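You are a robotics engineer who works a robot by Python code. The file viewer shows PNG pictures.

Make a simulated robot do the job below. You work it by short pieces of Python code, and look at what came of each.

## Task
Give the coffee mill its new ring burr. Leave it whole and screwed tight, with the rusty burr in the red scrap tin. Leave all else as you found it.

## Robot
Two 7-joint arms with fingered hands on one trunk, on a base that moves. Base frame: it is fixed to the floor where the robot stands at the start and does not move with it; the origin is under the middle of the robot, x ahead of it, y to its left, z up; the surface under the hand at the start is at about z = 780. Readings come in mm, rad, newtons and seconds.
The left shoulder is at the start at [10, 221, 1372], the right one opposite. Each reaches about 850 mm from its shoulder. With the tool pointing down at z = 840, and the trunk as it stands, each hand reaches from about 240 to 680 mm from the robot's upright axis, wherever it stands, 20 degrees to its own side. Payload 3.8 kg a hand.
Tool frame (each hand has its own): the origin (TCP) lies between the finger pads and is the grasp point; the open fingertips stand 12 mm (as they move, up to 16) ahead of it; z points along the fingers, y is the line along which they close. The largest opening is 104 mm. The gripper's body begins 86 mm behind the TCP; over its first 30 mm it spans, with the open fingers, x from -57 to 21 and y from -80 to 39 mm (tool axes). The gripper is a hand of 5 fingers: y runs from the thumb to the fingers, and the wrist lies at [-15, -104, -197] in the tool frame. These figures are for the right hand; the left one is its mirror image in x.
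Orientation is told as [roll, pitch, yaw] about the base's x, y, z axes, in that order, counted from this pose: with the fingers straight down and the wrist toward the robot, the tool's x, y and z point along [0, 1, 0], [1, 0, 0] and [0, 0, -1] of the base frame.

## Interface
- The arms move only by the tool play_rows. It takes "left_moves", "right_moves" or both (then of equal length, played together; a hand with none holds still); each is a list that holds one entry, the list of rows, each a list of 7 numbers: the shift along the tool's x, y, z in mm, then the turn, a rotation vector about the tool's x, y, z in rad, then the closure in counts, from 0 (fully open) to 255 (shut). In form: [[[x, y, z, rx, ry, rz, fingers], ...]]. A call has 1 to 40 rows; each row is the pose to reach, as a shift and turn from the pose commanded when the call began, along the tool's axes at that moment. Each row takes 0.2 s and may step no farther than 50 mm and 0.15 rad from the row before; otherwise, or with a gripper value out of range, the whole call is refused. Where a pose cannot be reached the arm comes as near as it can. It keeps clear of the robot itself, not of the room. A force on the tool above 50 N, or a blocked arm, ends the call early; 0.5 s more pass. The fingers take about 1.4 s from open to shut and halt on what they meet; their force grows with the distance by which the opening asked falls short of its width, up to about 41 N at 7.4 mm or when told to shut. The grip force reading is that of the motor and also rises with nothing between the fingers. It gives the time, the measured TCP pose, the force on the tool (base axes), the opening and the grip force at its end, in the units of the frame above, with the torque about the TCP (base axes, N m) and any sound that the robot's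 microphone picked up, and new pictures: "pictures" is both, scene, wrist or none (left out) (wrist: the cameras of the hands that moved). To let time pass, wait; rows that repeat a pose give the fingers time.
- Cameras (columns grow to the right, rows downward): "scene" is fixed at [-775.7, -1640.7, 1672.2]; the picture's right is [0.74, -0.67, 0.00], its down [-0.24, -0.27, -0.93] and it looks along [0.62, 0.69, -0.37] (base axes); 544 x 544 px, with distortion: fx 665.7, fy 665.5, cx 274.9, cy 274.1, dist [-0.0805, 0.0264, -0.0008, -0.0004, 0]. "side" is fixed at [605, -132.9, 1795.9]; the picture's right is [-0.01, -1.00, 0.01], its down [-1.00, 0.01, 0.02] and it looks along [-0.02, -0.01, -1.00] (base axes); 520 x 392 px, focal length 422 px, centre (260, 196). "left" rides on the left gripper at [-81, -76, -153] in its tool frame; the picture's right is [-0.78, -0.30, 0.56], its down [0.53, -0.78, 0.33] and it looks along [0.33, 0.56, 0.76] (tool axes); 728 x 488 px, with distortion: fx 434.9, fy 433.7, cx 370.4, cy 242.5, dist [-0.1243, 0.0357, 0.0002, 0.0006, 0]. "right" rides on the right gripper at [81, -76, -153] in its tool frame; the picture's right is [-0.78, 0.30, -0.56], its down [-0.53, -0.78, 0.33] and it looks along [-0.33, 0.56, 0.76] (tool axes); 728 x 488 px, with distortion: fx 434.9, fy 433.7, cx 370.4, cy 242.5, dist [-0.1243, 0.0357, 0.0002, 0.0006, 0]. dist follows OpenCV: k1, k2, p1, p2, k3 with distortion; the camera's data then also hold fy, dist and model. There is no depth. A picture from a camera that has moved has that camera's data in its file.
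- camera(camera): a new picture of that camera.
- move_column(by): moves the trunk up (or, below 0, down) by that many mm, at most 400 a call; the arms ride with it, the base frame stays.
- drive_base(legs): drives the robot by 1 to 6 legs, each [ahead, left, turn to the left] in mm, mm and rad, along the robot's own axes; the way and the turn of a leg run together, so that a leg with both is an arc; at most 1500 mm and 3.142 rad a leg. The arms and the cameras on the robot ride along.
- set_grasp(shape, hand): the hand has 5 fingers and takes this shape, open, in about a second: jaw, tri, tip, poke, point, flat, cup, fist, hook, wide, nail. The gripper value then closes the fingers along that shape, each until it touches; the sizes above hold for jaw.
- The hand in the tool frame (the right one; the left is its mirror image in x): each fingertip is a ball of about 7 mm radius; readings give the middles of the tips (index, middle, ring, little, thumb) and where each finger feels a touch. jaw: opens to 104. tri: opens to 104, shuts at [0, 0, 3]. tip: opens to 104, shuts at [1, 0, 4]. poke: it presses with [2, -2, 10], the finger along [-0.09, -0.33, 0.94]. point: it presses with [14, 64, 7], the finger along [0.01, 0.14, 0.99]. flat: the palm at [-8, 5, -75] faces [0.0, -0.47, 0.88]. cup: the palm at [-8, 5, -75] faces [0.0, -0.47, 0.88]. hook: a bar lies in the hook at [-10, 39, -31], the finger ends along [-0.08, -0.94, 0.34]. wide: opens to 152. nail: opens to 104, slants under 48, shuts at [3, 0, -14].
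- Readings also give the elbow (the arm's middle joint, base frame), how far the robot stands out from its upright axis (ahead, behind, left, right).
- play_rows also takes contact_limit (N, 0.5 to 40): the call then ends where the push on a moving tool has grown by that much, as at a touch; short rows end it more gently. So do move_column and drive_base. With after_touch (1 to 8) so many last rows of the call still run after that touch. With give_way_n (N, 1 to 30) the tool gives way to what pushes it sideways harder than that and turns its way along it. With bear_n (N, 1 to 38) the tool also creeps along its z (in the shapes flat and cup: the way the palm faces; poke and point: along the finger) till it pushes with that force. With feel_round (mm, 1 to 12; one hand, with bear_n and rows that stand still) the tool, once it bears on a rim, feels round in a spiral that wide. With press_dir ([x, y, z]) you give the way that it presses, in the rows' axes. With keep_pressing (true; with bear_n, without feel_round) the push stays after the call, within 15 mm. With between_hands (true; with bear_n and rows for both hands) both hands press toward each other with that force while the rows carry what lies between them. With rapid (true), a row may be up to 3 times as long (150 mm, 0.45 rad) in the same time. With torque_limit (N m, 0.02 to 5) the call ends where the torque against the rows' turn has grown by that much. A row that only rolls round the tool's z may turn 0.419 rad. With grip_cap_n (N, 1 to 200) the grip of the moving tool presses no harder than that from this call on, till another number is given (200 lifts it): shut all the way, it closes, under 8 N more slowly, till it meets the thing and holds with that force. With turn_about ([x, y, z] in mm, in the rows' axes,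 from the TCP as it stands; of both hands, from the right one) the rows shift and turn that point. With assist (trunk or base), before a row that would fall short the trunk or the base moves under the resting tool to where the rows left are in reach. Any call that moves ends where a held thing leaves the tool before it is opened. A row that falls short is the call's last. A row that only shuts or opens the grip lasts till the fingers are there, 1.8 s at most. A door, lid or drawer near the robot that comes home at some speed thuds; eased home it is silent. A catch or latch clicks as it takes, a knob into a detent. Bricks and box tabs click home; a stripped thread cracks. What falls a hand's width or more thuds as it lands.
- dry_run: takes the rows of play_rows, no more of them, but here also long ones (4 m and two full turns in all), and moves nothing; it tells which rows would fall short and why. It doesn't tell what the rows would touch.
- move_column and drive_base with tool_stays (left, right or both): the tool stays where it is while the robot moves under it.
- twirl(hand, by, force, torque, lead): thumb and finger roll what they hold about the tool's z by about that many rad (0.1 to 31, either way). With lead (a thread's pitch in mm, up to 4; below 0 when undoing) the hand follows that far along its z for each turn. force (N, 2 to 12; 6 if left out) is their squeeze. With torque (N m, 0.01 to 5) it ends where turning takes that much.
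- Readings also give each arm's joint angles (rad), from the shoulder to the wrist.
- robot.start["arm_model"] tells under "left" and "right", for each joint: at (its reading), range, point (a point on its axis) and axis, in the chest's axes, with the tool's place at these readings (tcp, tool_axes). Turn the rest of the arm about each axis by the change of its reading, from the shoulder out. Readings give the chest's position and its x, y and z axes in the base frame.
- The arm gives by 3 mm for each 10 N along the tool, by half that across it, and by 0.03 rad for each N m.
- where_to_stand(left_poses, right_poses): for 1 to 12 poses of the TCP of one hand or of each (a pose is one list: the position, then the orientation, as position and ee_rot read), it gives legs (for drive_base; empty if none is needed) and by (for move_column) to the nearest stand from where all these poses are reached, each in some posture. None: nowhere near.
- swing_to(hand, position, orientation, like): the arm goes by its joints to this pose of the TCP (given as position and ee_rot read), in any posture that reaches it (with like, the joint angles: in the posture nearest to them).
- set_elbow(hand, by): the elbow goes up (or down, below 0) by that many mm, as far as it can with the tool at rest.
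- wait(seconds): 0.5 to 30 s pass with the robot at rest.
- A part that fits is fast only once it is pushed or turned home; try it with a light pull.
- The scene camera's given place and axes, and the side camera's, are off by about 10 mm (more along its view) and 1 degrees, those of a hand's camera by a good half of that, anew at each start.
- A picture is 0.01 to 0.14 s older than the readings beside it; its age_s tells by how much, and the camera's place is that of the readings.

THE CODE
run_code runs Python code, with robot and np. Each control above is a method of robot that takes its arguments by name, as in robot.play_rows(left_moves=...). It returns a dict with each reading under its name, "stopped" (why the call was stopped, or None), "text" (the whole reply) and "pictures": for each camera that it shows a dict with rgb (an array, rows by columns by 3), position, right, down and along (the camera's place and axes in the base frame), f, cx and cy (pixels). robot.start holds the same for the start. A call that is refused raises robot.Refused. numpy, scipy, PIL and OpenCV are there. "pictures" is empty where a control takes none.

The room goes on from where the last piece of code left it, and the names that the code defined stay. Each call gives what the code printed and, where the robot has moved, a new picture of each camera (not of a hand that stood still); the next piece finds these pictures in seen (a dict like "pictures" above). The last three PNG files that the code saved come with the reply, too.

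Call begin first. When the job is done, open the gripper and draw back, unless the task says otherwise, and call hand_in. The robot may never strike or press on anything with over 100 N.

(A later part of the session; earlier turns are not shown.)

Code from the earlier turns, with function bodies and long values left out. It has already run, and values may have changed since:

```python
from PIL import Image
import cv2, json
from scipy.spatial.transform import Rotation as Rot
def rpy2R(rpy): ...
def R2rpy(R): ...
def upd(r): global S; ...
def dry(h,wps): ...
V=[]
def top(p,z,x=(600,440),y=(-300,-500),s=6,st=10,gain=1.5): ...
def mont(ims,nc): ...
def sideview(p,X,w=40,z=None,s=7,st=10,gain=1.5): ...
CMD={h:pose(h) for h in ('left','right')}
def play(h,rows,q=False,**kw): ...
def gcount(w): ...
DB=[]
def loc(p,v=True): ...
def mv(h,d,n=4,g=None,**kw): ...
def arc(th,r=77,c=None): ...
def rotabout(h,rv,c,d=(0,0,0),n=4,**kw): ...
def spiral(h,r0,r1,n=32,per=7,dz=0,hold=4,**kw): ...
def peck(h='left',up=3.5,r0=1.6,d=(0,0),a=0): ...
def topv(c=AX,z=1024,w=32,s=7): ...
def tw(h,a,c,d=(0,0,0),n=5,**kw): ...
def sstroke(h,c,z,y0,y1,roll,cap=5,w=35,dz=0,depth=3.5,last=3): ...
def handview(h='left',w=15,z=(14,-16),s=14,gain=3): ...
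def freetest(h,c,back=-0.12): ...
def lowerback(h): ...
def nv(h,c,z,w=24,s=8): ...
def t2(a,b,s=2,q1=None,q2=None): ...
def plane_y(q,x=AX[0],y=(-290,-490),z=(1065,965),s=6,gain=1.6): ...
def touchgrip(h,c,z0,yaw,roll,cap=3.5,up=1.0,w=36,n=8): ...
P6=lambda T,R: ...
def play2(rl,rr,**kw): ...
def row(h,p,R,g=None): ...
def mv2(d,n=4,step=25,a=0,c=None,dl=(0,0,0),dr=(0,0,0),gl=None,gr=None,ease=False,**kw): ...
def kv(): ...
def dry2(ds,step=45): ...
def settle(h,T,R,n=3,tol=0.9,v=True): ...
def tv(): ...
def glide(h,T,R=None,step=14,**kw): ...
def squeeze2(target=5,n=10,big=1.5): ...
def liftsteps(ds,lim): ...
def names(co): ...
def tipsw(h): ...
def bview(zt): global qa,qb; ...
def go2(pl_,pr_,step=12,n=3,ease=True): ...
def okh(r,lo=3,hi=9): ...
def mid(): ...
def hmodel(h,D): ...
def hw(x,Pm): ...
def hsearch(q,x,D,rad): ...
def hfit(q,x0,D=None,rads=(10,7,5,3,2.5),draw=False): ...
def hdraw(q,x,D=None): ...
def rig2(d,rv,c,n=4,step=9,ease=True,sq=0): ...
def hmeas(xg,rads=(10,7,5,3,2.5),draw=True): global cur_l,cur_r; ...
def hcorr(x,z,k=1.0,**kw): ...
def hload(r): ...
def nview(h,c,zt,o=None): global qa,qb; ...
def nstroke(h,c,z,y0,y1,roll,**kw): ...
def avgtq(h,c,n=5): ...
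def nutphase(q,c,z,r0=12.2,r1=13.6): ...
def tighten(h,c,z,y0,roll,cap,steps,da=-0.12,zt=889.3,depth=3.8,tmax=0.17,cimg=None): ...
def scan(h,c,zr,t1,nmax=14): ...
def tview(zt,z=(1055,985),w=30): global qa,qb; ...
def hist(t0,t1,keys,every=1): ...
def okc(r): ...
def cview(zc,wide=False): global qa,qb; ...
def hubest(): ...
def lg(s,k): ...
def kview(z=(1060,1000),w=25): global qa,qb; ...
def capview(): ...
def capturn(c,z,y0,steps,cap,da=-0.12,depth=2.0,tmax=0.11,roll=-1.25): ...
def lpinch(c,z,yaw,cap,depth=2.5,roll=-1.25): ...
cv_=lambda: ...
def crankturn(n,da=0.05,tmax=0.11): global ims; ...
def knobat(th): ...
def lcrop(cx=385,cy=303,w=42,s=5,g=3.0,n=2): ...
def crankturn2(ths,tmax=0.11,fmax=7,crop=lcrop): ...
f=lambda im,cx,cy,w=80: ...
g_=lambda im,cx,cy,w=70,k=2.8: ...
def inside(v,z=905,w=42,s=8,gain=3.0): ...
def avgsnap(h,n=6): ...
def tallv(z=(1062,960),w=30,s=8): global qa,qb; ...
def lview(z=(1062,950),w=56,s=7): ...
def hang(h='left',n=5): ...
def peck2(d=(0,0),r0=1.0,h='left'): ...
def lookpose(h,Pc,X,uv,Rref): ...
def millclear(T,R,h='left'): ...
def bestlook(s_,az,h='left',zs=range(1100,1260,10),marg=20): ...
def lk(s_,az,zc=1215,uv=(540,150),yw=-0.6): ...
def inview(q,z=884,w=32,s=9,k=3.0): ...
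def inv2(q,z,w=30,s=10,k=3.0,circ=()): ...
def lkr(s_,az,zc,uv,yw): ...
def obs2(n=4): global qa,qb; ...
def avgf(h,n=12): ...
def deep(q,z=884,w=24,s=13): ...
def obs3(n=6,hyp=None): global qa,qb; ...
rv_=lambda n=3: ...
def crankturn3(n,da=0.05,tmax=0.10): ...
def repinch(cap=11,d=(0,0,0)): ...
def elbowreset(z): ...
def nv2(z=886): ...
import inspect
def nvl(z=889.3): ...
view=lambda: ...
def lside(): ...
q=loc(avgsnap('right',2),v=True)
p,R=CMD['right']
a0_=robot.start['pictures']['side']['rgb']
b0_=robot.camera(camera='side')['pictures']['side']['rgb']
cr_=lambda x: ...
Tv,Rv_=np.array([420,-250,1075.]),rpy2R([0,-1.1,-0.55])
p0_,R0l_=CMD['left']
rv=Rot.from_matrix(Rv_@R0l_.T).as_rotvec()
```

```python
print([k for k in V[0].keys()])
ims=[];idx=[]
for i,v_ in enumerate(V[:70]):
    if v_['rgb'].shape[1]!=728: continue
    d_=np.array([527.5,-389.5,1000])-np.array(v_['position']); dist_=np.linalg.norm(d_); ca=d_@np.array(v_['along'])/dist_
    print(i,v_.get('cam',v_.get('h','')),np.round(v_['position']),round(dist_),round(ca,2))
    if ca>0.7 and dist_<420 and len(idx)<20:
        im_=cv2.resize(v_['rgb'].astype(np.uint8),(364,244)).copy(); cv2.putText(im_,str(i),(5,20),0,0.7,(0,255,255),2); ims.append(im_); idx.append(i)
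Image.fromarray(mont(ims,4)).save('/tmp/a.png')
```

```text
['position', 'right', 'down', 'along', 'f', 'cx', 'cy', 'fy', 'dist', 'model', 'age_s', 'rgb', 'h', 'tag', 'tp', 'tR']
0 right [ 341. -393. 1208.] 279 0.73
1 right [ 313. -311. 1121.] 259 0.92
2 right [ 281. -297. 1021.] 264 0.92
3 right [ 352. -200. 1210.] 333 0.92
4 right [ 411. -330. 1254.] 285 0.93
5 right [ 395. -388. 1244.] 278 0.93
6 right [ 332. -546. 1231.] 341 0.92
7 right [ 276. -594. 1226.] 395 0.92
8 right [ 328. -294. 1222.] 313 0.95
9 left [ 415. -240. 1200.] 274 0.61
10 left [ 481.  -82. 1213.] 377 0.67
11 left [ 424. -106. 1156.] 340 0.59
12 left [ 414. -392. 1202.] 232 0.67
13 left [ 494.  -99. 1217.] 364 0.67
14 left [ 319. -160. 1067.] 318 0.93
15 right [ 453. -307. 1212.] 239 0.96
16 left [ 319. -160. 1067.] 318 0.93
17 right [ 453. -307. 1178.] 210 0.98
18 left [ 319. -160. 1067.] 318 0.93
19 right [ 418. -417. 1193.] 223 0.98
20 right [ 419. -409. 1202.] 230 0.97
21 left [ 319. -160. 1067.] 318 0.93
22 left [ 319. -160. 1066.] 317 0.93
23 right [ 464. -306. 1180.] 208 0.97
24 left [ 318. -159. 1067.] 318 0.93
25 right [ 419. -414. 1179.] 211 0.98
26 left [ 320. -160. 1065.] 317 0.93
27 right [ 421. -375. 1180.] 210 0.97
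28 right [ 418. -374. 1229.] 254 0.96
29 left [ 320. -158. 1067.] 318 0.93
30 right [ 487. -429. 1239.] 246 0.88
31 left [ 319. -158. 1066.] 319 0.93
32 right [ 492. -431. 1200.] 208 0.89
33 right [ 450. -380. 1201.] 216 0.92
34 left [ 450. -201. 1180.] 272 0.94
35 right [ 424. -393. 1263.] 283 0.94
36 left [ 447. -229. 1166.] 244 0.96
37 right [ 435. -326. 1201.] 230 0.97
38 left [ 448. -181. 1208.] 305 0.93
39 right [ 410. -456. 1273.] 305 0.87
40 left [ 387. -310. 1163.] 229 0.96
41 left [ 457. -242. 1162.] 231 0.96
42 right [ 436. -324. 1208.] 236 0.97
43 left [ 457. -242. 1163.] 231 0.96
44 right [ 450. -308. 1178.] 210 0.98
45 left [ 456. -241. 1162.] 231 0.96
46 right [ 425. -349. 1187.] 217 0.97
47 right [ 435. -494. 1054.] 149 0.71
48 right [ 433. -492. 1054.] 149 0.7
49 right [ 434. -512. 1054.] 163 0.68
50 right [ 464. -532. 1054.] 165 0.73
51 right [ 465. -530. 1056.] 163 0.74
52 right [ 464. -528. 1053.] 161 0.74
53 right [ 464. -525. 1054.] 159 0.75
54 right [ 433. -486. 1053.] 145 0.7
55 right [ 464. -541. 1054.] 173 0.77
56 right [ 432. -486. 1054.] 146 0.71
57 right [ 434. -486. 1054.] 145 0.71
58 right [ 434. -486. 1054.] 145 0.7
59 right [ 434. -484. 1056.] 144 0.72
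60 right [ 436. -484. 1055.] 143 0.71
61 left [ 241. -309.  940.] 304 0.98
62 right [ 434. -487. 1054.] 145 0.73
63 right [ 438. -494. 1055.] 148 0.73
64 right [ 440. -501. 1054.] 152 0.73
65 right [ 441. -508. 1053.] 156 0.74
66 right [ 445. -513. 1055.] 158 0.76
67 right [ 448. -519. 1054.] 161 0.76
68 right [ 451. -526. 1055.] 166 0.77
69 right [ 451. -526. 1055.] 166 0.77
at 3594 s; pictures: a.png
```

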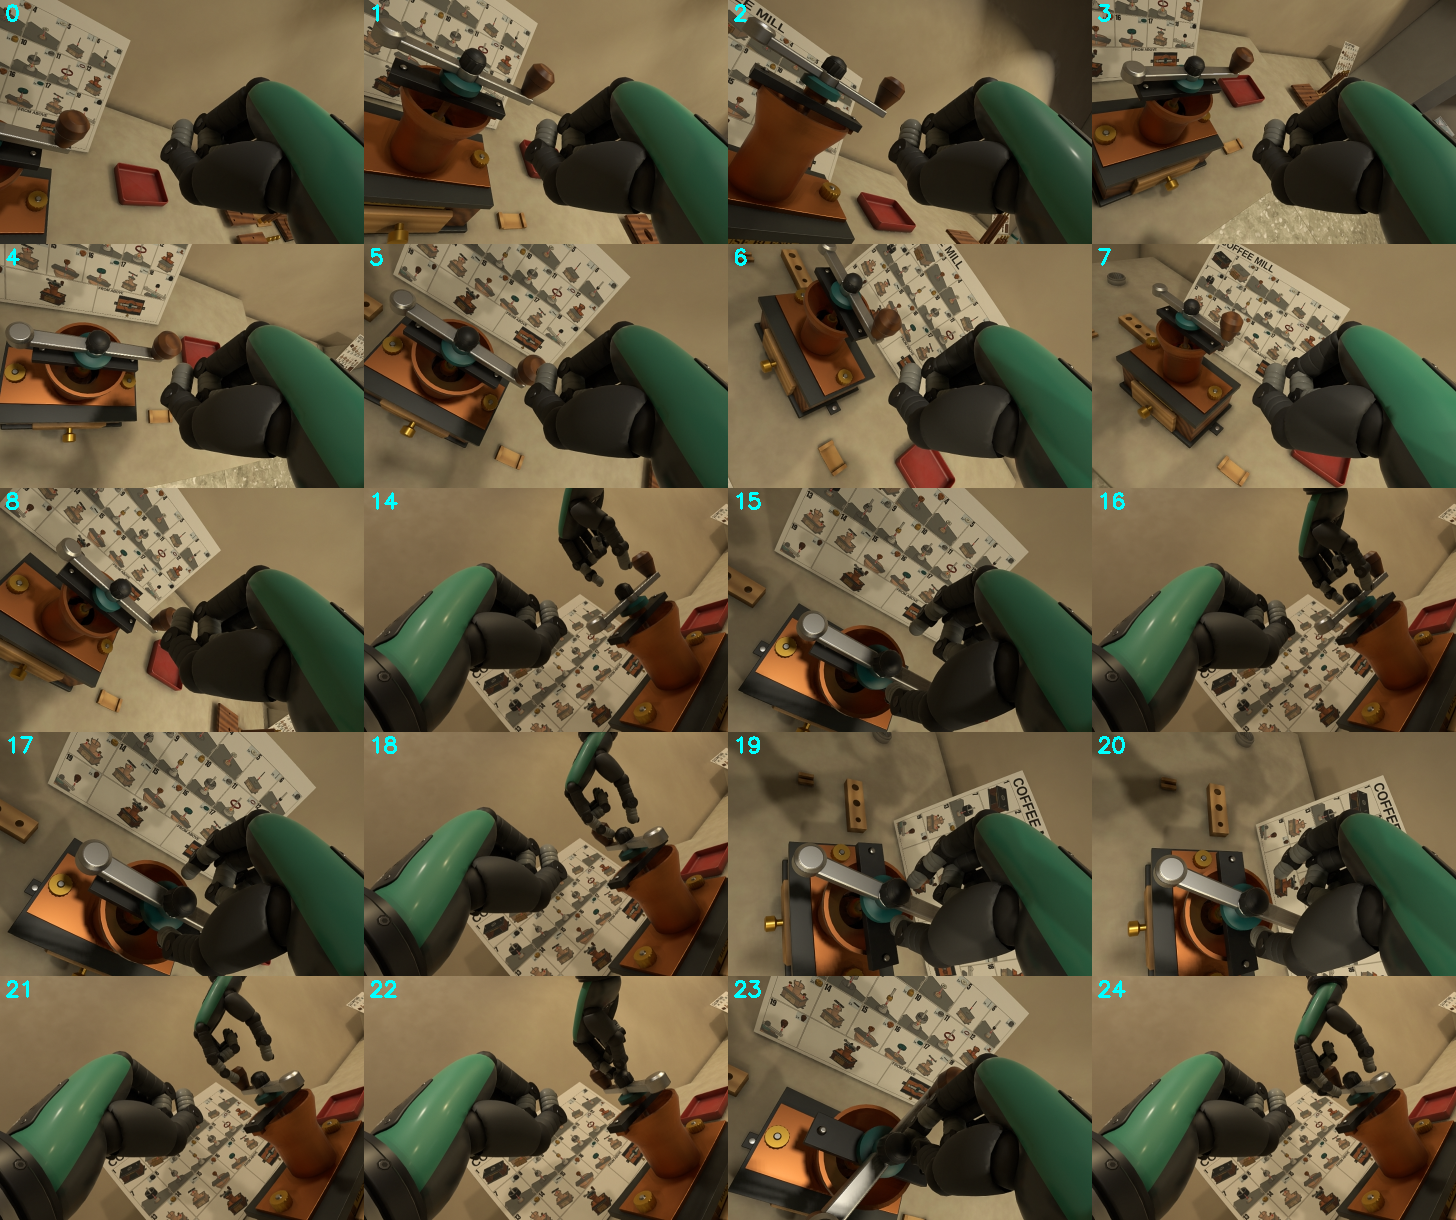

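```python
for i in (2,14):
    print(i,np.round(V[i]['tp'],1),np.round(R2rpy(np.array(V[i]['tR'])),2))
Tv,Rv_=np.array(V[14]['tp']),np.array(V[14]['tR'])
p0_,R0l_=CMD['left']; rv=Rot.from_matrix(Rv_@R0l_.T).as_rotvec()
print([round(millclear(p0_+(Tv-p0_)*s_,Rot.from_rotvec(rv*s_).as_matrix()@R0l_,'left'),1) for s_ in np.linspace(0,1,6)])
dry('left',[(Tv,Rv_)])
```

```text
2 [ 406.  -439.7  992. ] [-0.   -0.94 -0.4 ]
14 [ 491.8 -232.  1037.6] [-0.01 -0.94 -0.84]
[np.float64(99.1), np.float64(90.8), np.float64(82.1), np.float64(73.8), np.float64(65.7), np.float64(58.7)]
every row is in reach
left fingertips at the last pose, as now bent (base frame): [[505.0, -246.0, 1058.0], [473.0, -195.0, 1065.0], [480.0, -179.0, 1067.0], [485.0, -167.0, 1068.0], [485.0, -223.0, 1017.0]]
at 3594 s; pictures: scene, side
```

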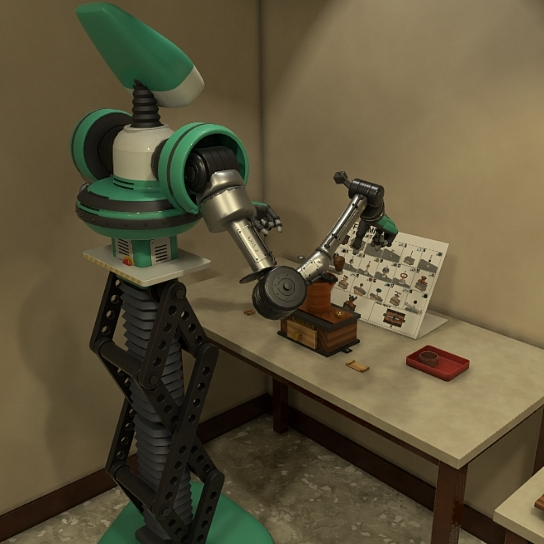

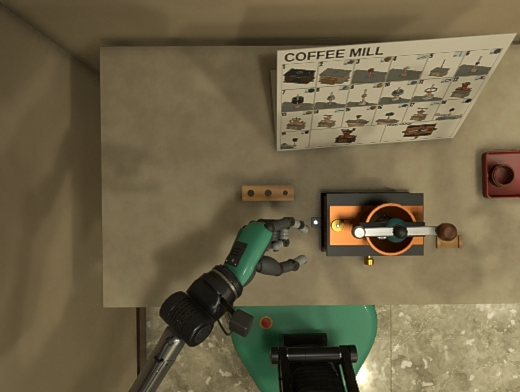

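```python
glide('left',Tv,Rv_)
qn=loc(avgsnap('left',3),v=True); qo=loc(V[14],v=True)
Xc=[527.5,-389.5,1000]
Image.fromarray(np.vstack([sideview(x,Xc,80,z=(1065,960),s=7,st=10,gain=1.8) for x in (qo,qn)])).save('/tmp/a.png')
```

```text
p [493.6, -231.4, 1039.8] Fm [0.25, -0.18, -0.21] gap 34.4 
left n 2540 E [ 0.93 -1.2   0.48] rot [-0.56 -0.16 -0.26] tcp [ 492.67 -230.2  1039.32]
left n 2827 E [ 0.62 -1.66  0.19] rot [-0.62  0.16  0.68] tcp [ 491.18 -230.34 1037.41]
at 3598 s; pictures: scene, left, side, a.png
```

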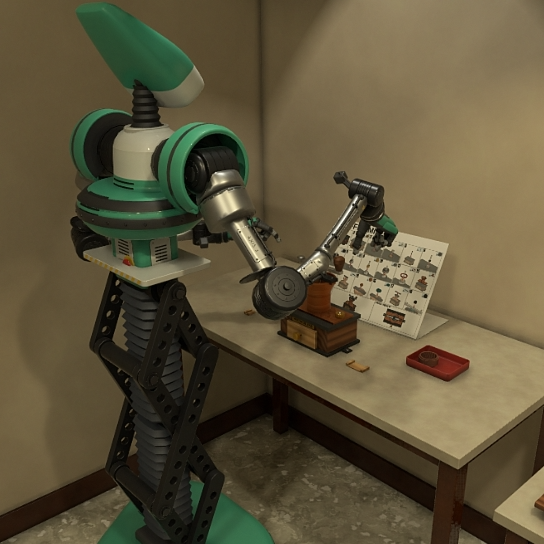

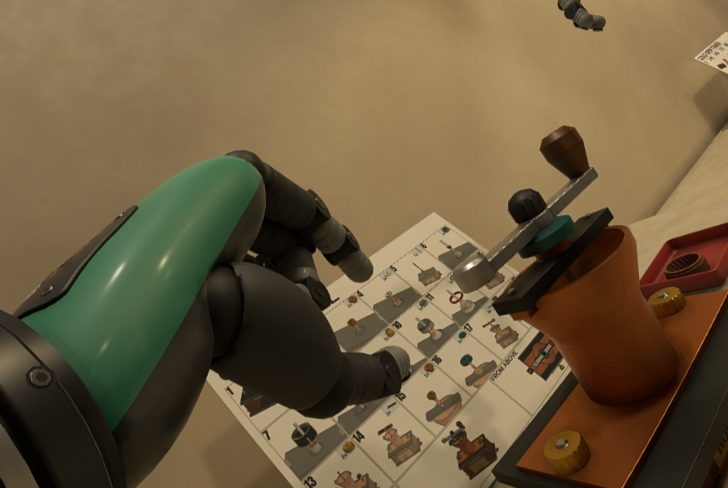

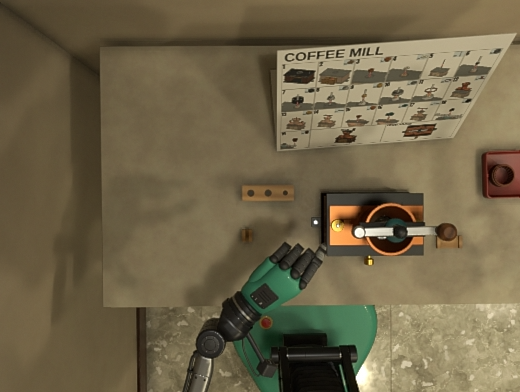

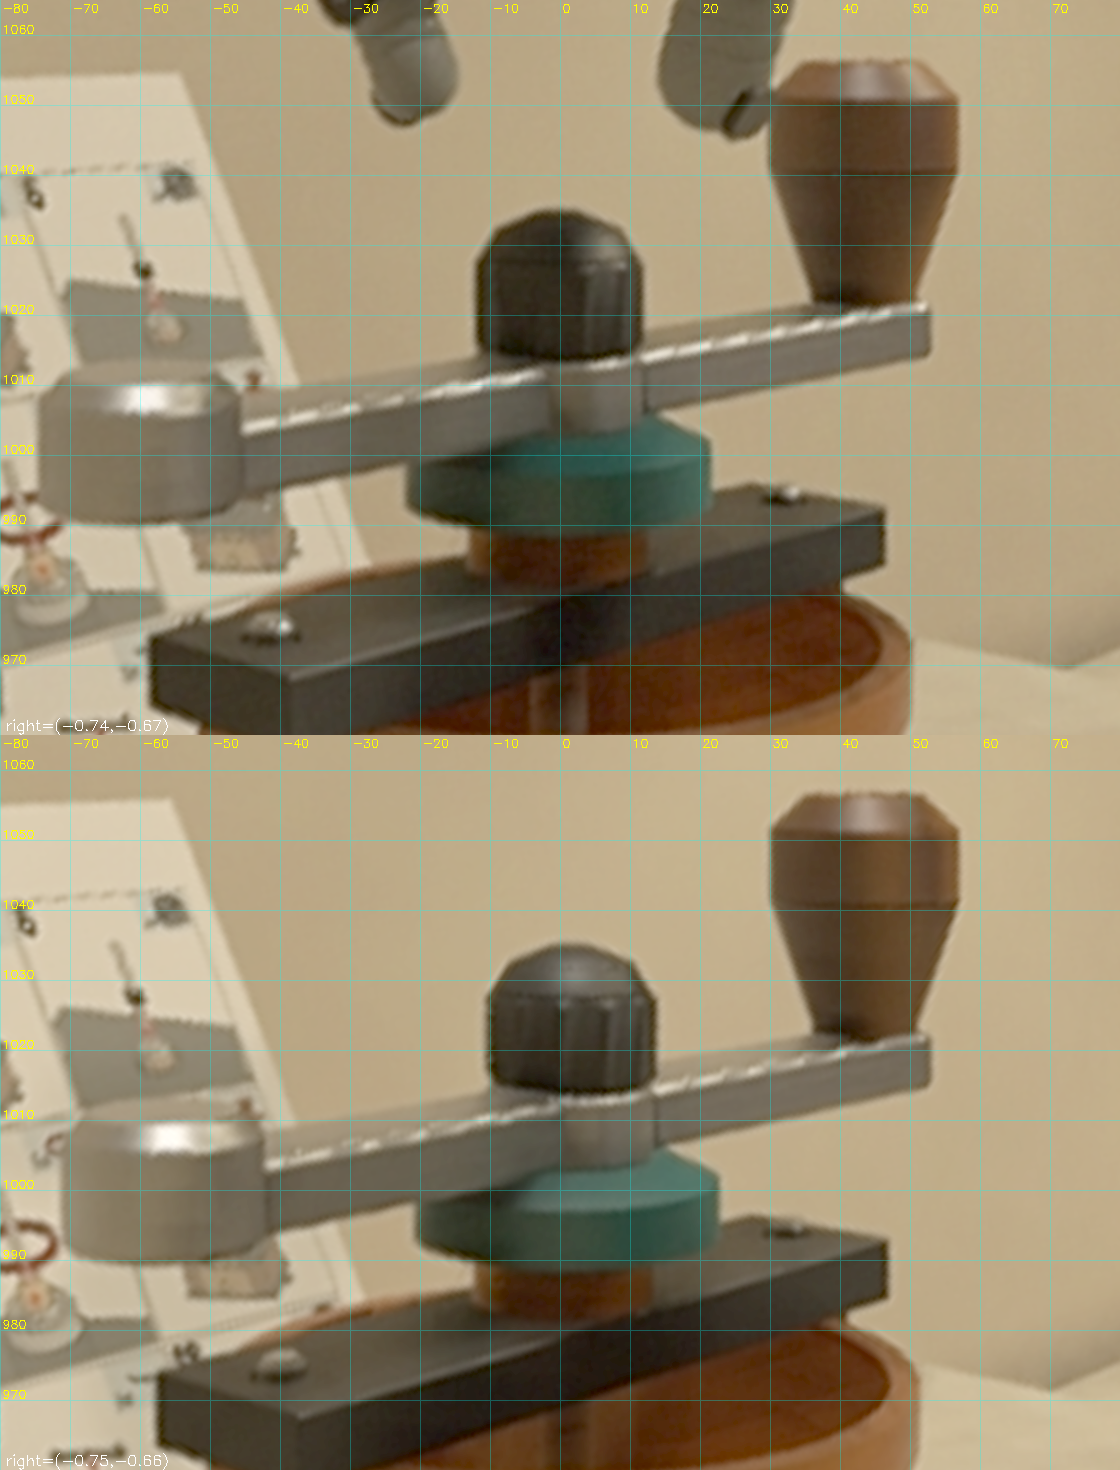

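```python
Image.fromarray(np.vstack([sideview(x,[527.5,-360,890],90,z=(930,845),s=7,st=10,gain=1.8) for x in (qo,qn)])).save('/tmp/a.png')
Tl_=np.array([400,-110,1110.]); Tr_=np.array([400,-640,1130.])
Rl2=rpy2R([0,-0.5,-0.3]); Rr2=rpy2R([0.2,-0.2,0.0])
p0_,R0l_=CMD['left']; rv=Rot.from_matrix(Rl2@R0l_.T).as_rotvec()
print([round(millclear(p0_+(Tl_-p0_)*s_,Rot.from_rotvec(rv*s_).as_matrix()@R0l_,'left'),1) for s_ in np.linspace(0,1,6)])
dry('left',[(Tl_,Rl2)]); dry('right',[(Tr_,Rr2)])
```

```text
[np.float64(58.9), np.float64(90.1), np.float64(121.9), np.float64(154.2), np.float64(186.9), np.float64(219.9)]
left hand would fall short: row 6 (row 6: joint 4 at its end (1 is at the shoulder); short by 30.0 mm and 0.122 rad; the last pose is in reach with the trunk moved by -350.0 mm; with assist the robot looks for a place from which the rows are in reach)
left fingertips at the last pose, as now bent (base frame): [[424.0, -118.0, 1120.0], [378.0, -95.0, 1152.0], [377.0, -77.0, 1158.0], [376.0, -66.0, 1161.0], [380.0, -105.0, 1097.0]]
every row is in reach
right fingertips at the last pose, as now bent (base frame): [[433.0, -631.0, 1135.0], [434.0, -648.0, 1132.0], [382.0, -675.0, 1177.0], [381.0, -688.0, 1182.0], [366.0, -639.0, 1121.0]]
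at 3598 s; pictures: scene, side, a.png
```

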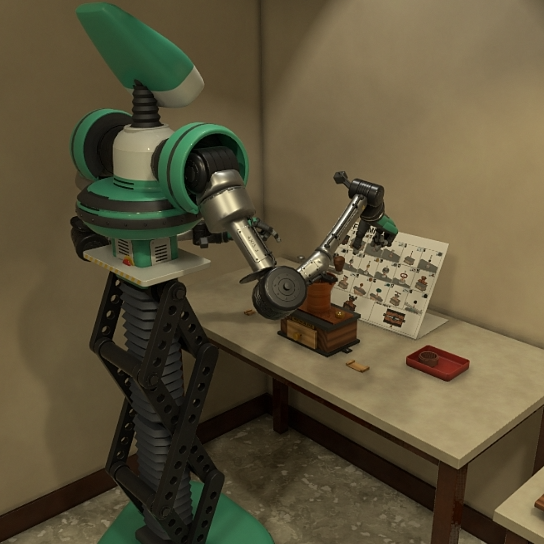

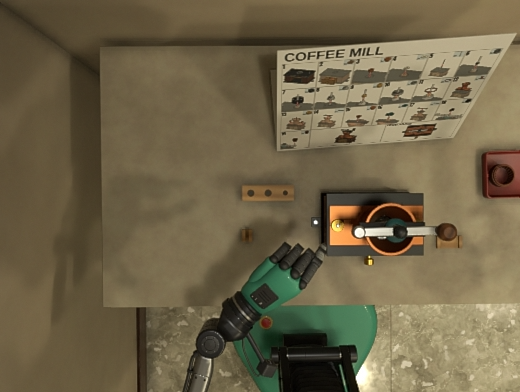

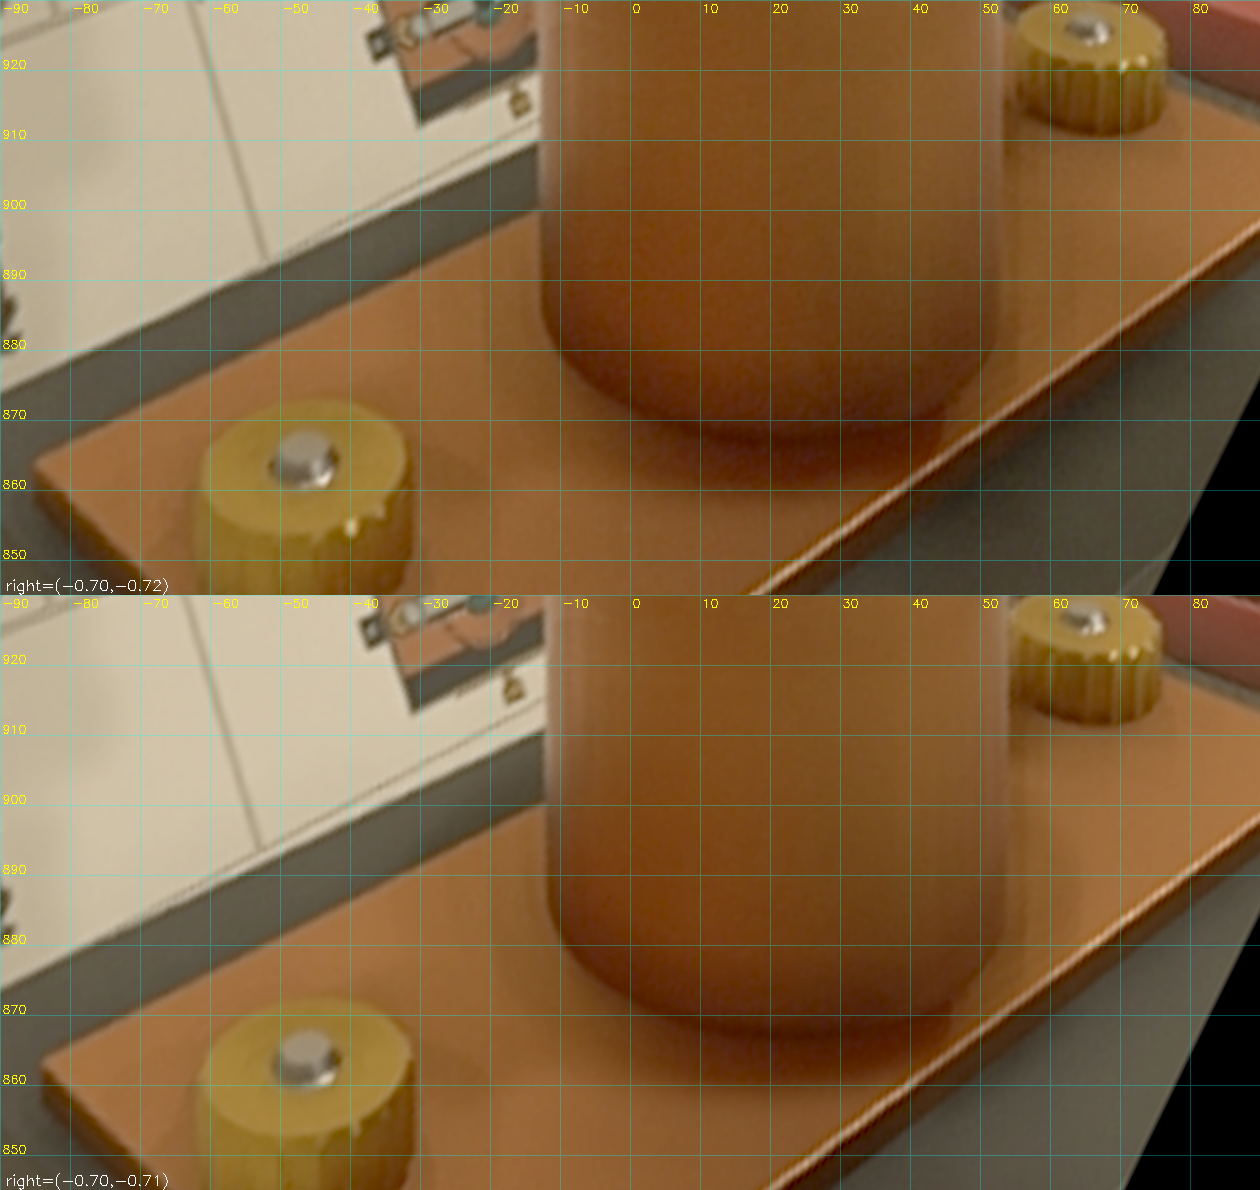

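```python
rec=[i for i in range(len(V)-1,len(V)-40,-1) if V[i].get('h')=='right' and V[i]['position'][2]>1170][:40]
print([(i,np.round(V[i]['position']).tolist()) for i in rec])
sel_=[17,20,5]+rec[:1]+[rec[len(rec)//2]]+rec[-1:]
ims=[]
for i in sel_:
    q=loc(V[i],v=False); im_=top(q,885,(527.5+45,527.5-45),(-389.5+45,-389.5-45),5,st=500,gain=3.0).copy(); cv2.putText(im_,str(i),(5,440),0,0.7,(0,255,255),2); ims.append(im_)
Image.fromarray(mont(ims,3)).save('/tmp/a.png')
```

```text
[(858, [448.0, -447.0, 1218.0]), (857, [448.0, -447.0, 1218.0]), (856, [484.0, -478.0, 1218.0]), (855, [484.0, -478.0, 1218.0]), (852, [488.0, -480.0, 1275.0]), (851, [488.0, -480.0, 1275.0])]
at 3598 s; pictures: a.png
```

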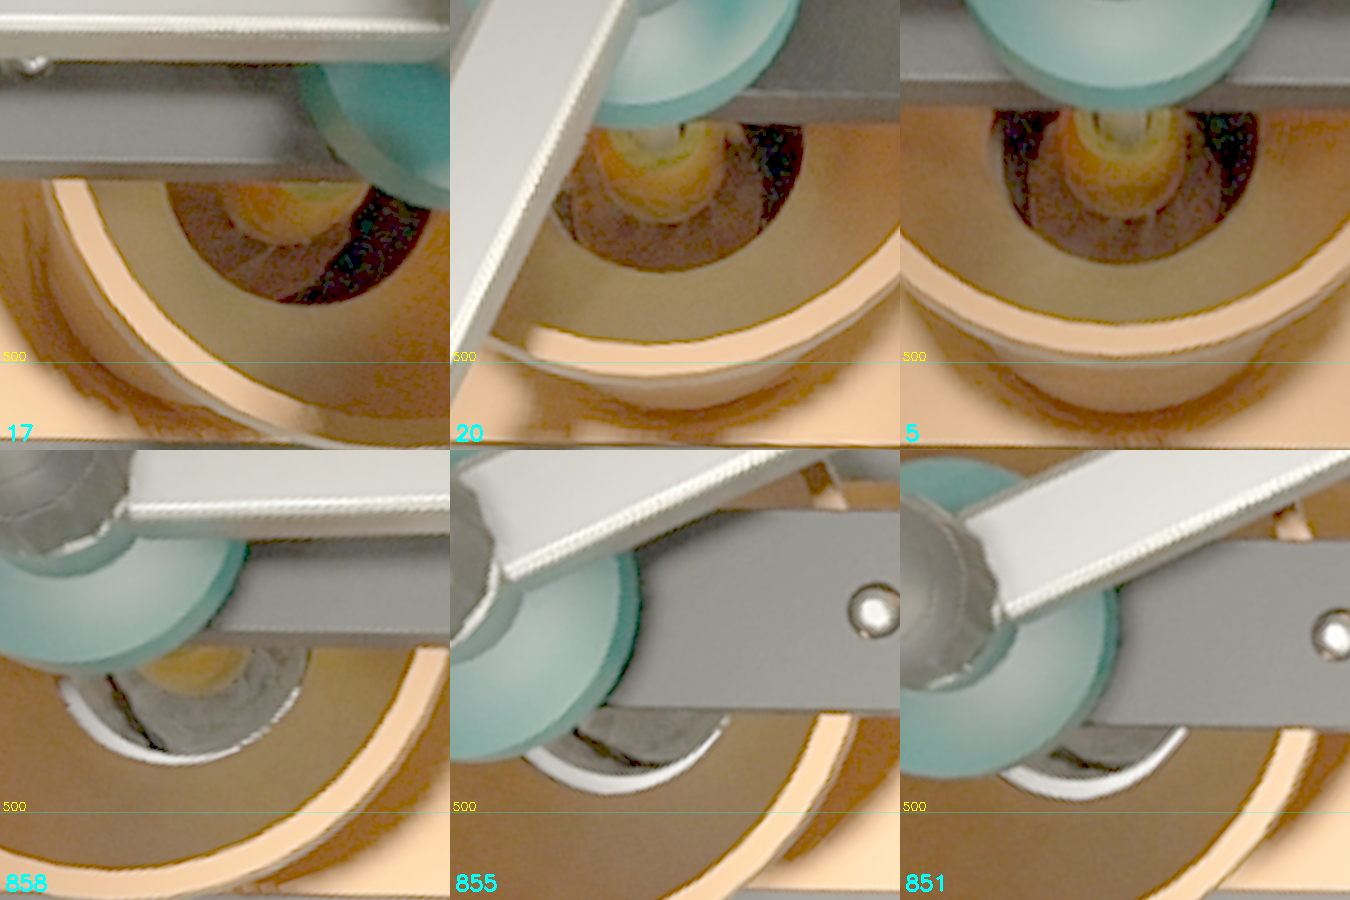

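```python
Tv,Rv_=np.array(V[5]['tp']),np.array(V[5]['tR']); print(np.round(Tv),np.round(R2rpy(Rv_),2))
Tv=Tv+[0,0,15]
p0_,Rr0_=CMD['right']; rv=Rot.from_matrix(Rv_@Rr0_.T).as_rotvec()
cl=[round(millclear(p0_+(Tv-p0_)*s_,Rot.from_rotvec(rv*s_).as_matrix()@Rr0_,'right'),1) for s_ in np.linspace(0,1,8)]; print(cl)
dry('right',[(Tv,Rv_)])
```

```text
[ 472. -470. 1092.] [-0. -0. -0.]
[np.float64(123.7), np.float64(107.2), np.float64(91.5), np.float64(77.0), np.float64(64.4), np.float64(54.5), np.float64(48.1), np.float64(45.2)]
every row is in reach
right fingertips at the last pose, as now bent (base frame): [[505.0, -462.0, 1104.0], [505.0, -480.0, 1104.0], [464.0, -495.0, 1163.0], [463.0, -506.0, 1170.0], [436.0, -470.0, 1105.0]]
at 3598 s; pictures: scene, side
```

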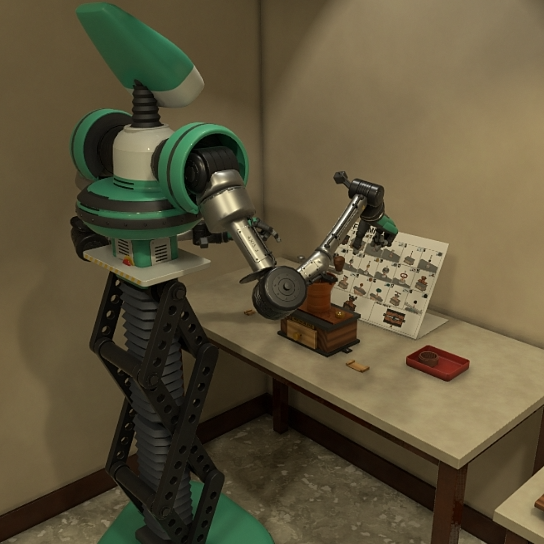

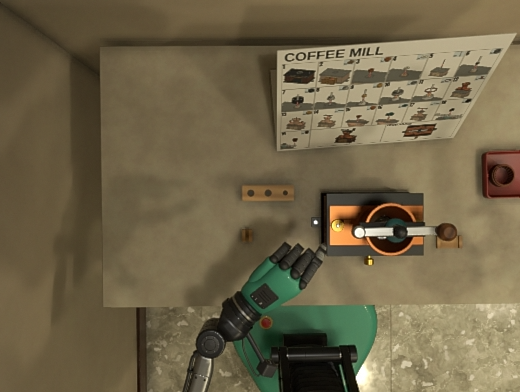

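```python
glide('left',[490,-130,1060],rpy2R([0,-0.7,-0.5]))
glide('right',Tv,Rv_)
qn=loc(avgsnap('right',4),v=True); qo=loc(V[5],v=True)
Image.fromarray(np.hstack([top(x,885,(527.5+40,527.5-40),(-389.5+40,-389.5-40),8,st=10,gain=3.0) for x in (qo,qn)])).save('/tmp/a.png')
```

```text
p [490.4, -131.0, 1062.5] Fm [0.09, -0.04, 0.26] gap 34.4 
  p [471.8, -471.0, 1108.5] Fm [-0.05, -0.01, -0.04] gap 53.8 
right n 3962 E [-0.22  0.18  0.47] rot [-0.41 -0.6  -1.01] tcp [ 472.02 -471.18 1108.03]
right n 5181 E [ 0.57 -0.55  0.31] rot [ 0.96  0.61 -0.93] tcp [ 471.03 -469.45 1091.99]
at 3603 s; pictures: scene, right, left, side, a.png
```

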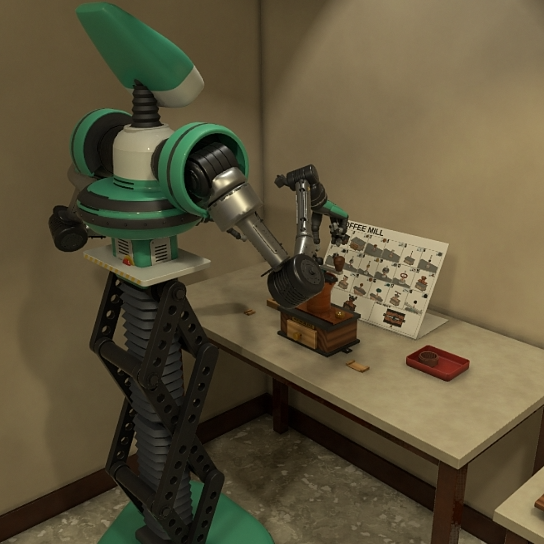

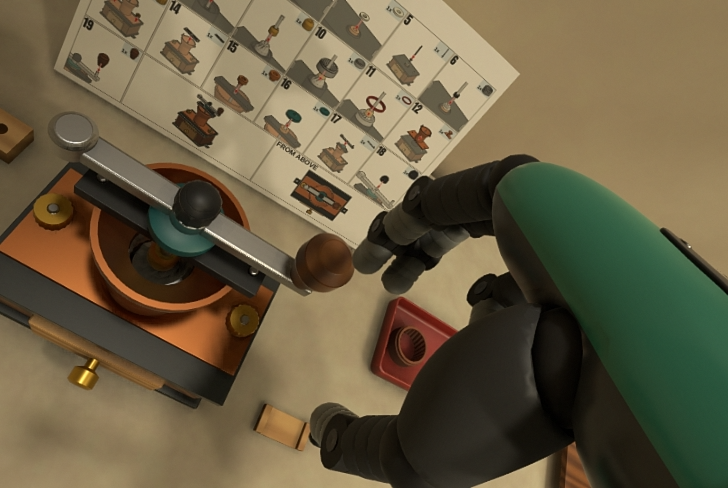

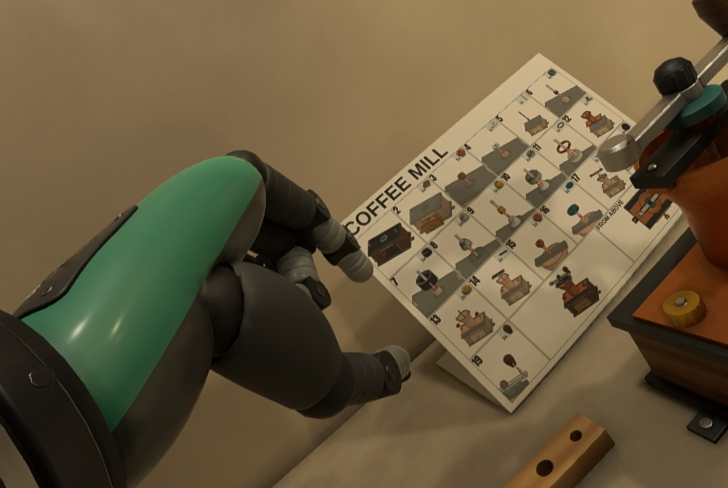

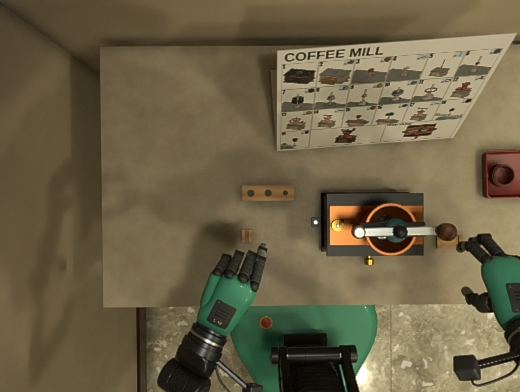

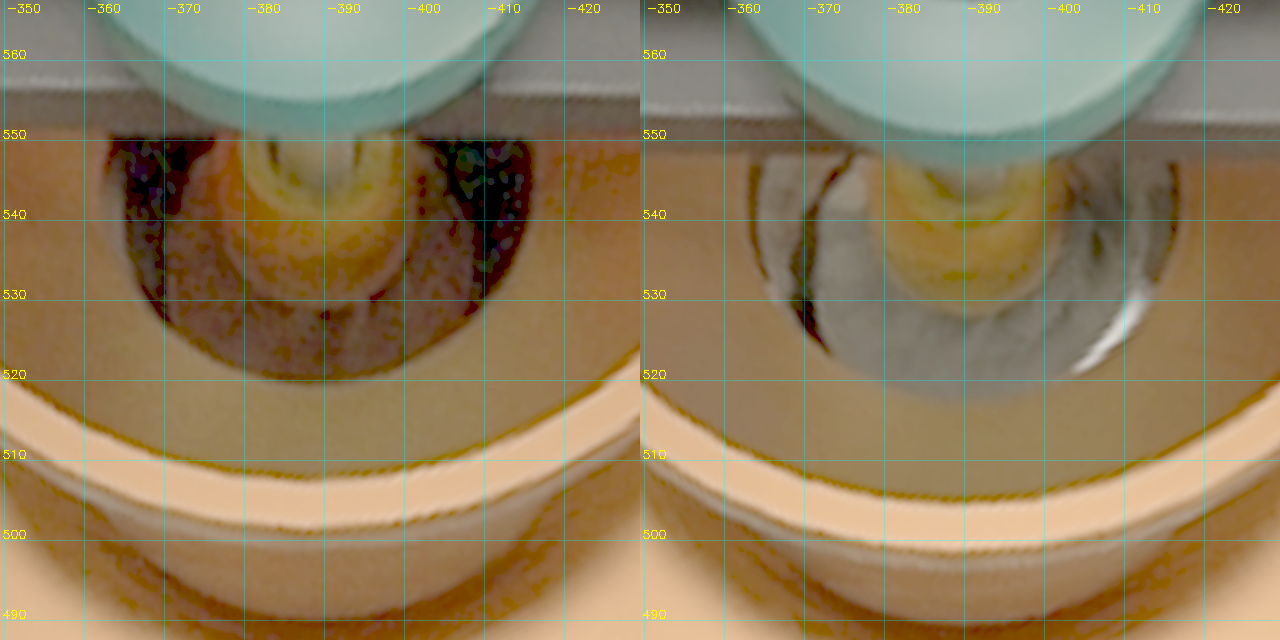

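```python
glide('right',[440,-560,1135],CMD['right'][1])
glide('right',[400,-680,1110],rpy2R([0.1,-0.2,0.0]))
glide('left',[470,-40,1050],rpy2R([0,-0.5,-0.3]))
for h_ in ('left','right'):
    play(h_,[[0,0,0,0,0,0,0]]*6,q=True,grip_cap_n=200)
r=upd(robot.wait(seconds=3)); print(r['text'][:900])
a0_=robot.start['pictures']['scene']['rgb']; b0_=robot.camera(camera='scene')['pictures']['scene']['rgb']
cr_=lambda x: cv2.resize(np.ascontiguousarray(x[200:544,200:544]).astype(np.uint8),None,fx=2.2,fy=2.2,interpolation=cv2.INTER_CUBIC)
Image.fromarray(np.hstack([cr_(a0_),cr_(b0_)])).save('/tmp/a.png')
```

```text
p [439.9, -559.6, 1134.7] Fm [0.09, -0.51, 0.02] gap 53.8 
  p [400.4, -680.2, 1108.8] Fm [-0.21, -0.37, 0.01] gap 53.8 
  p [470.9, -40.2, 1050.7] Fm [0.17, 0.55, 0.14] gap 34.4 
time_s: 3621.3
left_position: [471.0, -40.3, 1050.7]
left_ee_rot: [0.006, -0.503, -0.299]
left_ft_force: [0.0, -0.1, 0.7]
left_mean force: [0.11, -0.09, -0.15]
left_moment: [0.0, -0.02, 0.02]
left_finger_gap: 104.1
left_grip_force: 0.1
left_shape: tip
left_fingertips: [[-0.2, 58.0, 1.5], [9.9, -3.9, -47.9], [24.2, -6.1, -56.4], [35.7, -8.9, -61.2], [-0.4, -58.0, 2.3]]
left_joint angles: [-0.454, 0.482, 0.194, 2.232, 0.744, -0.653, -0.234]
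left_elbow: [-29.3, 63.5, 1129.0]
right_position: [400.5, -679.9, 1109.0]
right_ee_rot: [0.097, -0.195, -0.006]
right_ft_force: [-0.1, -0.2, -0.3]
right_mean force: [-0.02, -0.13, -0.07]
right_moment: [0.0, 0.02, -0.03]
right_finger_gap: 98.0
right_grip_force: 0.0
right_shape: tri
right_fingertips: [[8.7, 56.9, 2.5], [-9.1, 58.8, 4.9], [-25.1, -7.1, -54.6], [-36.3, -7.4, -61.4], [0.2, -60.0, 2.7]]
right_joint angles: [-0.539, 0.543, 0.688, 2.36, 0.934,
at 3621 s; pictures: scene, right, left, side, a.png
```

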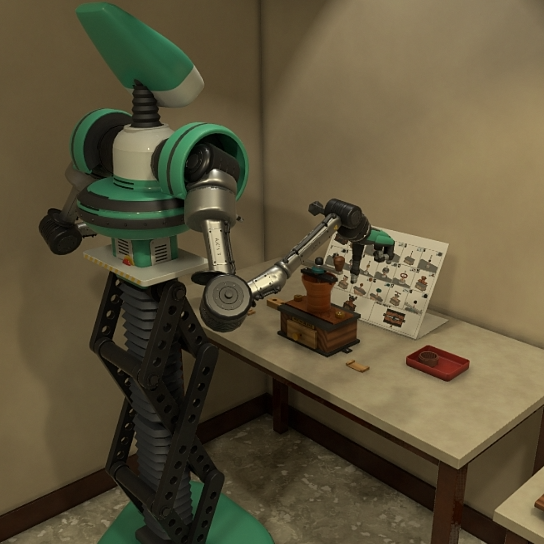

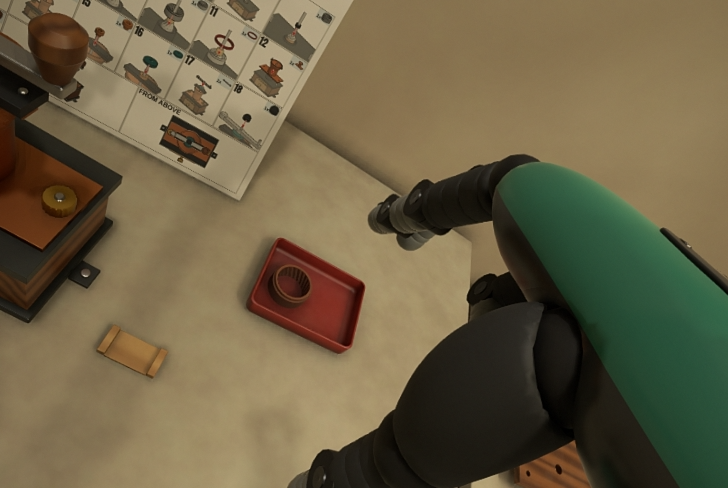

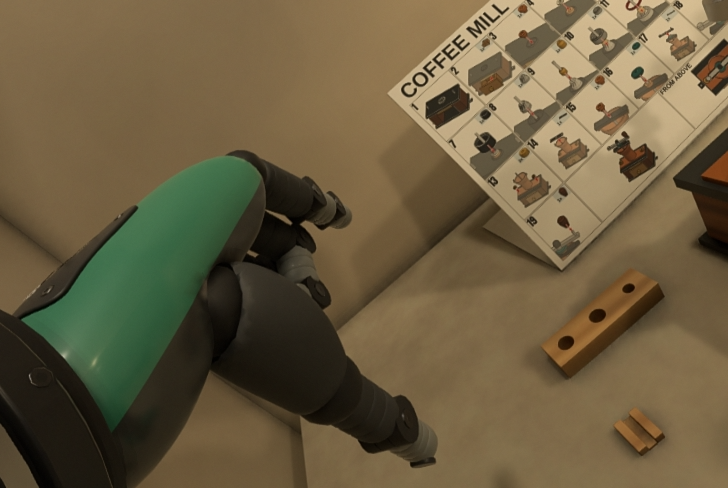

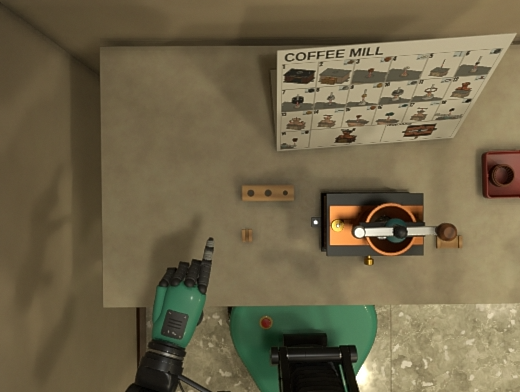

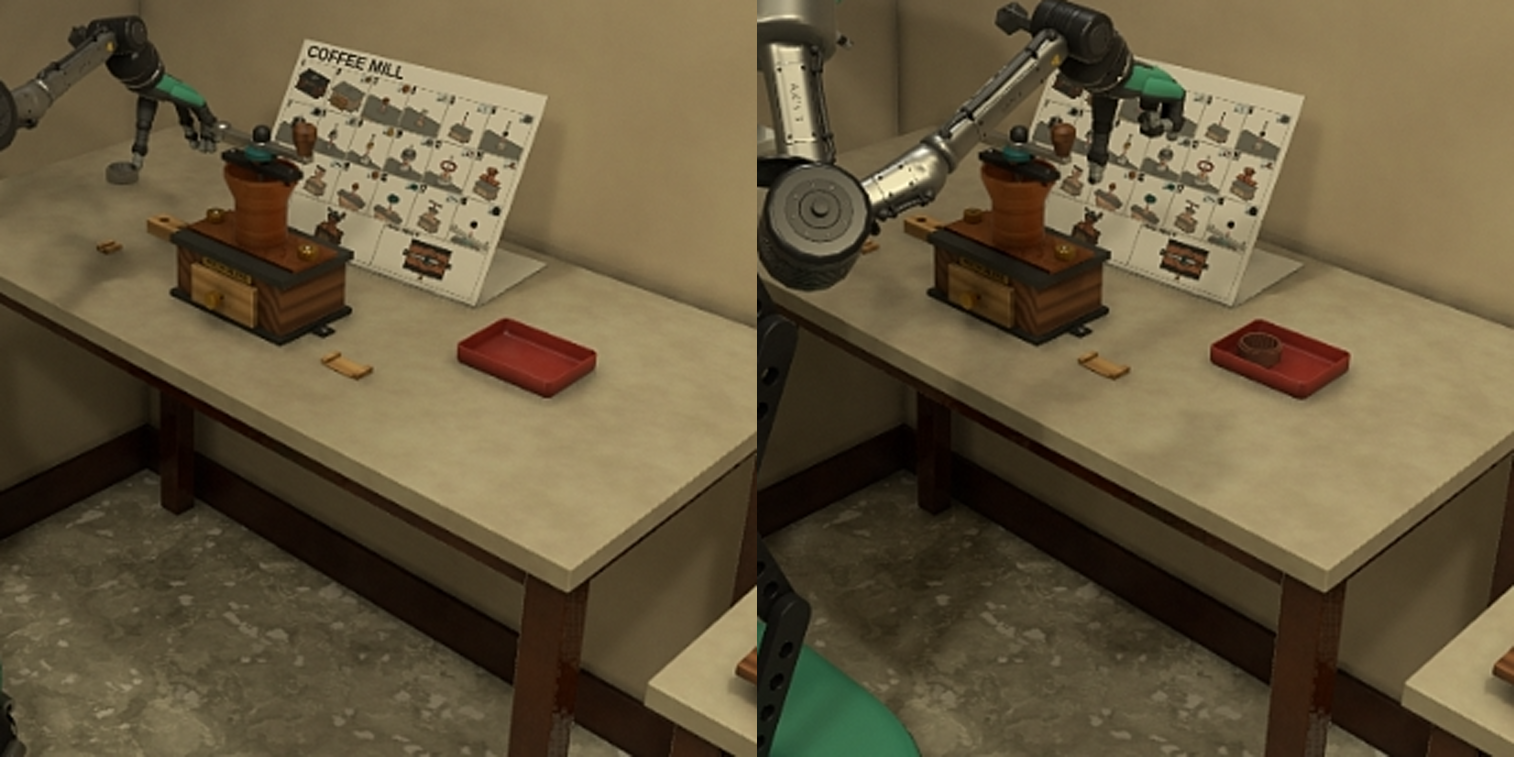

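Request:
hand_in()

```text
Handed in.
```

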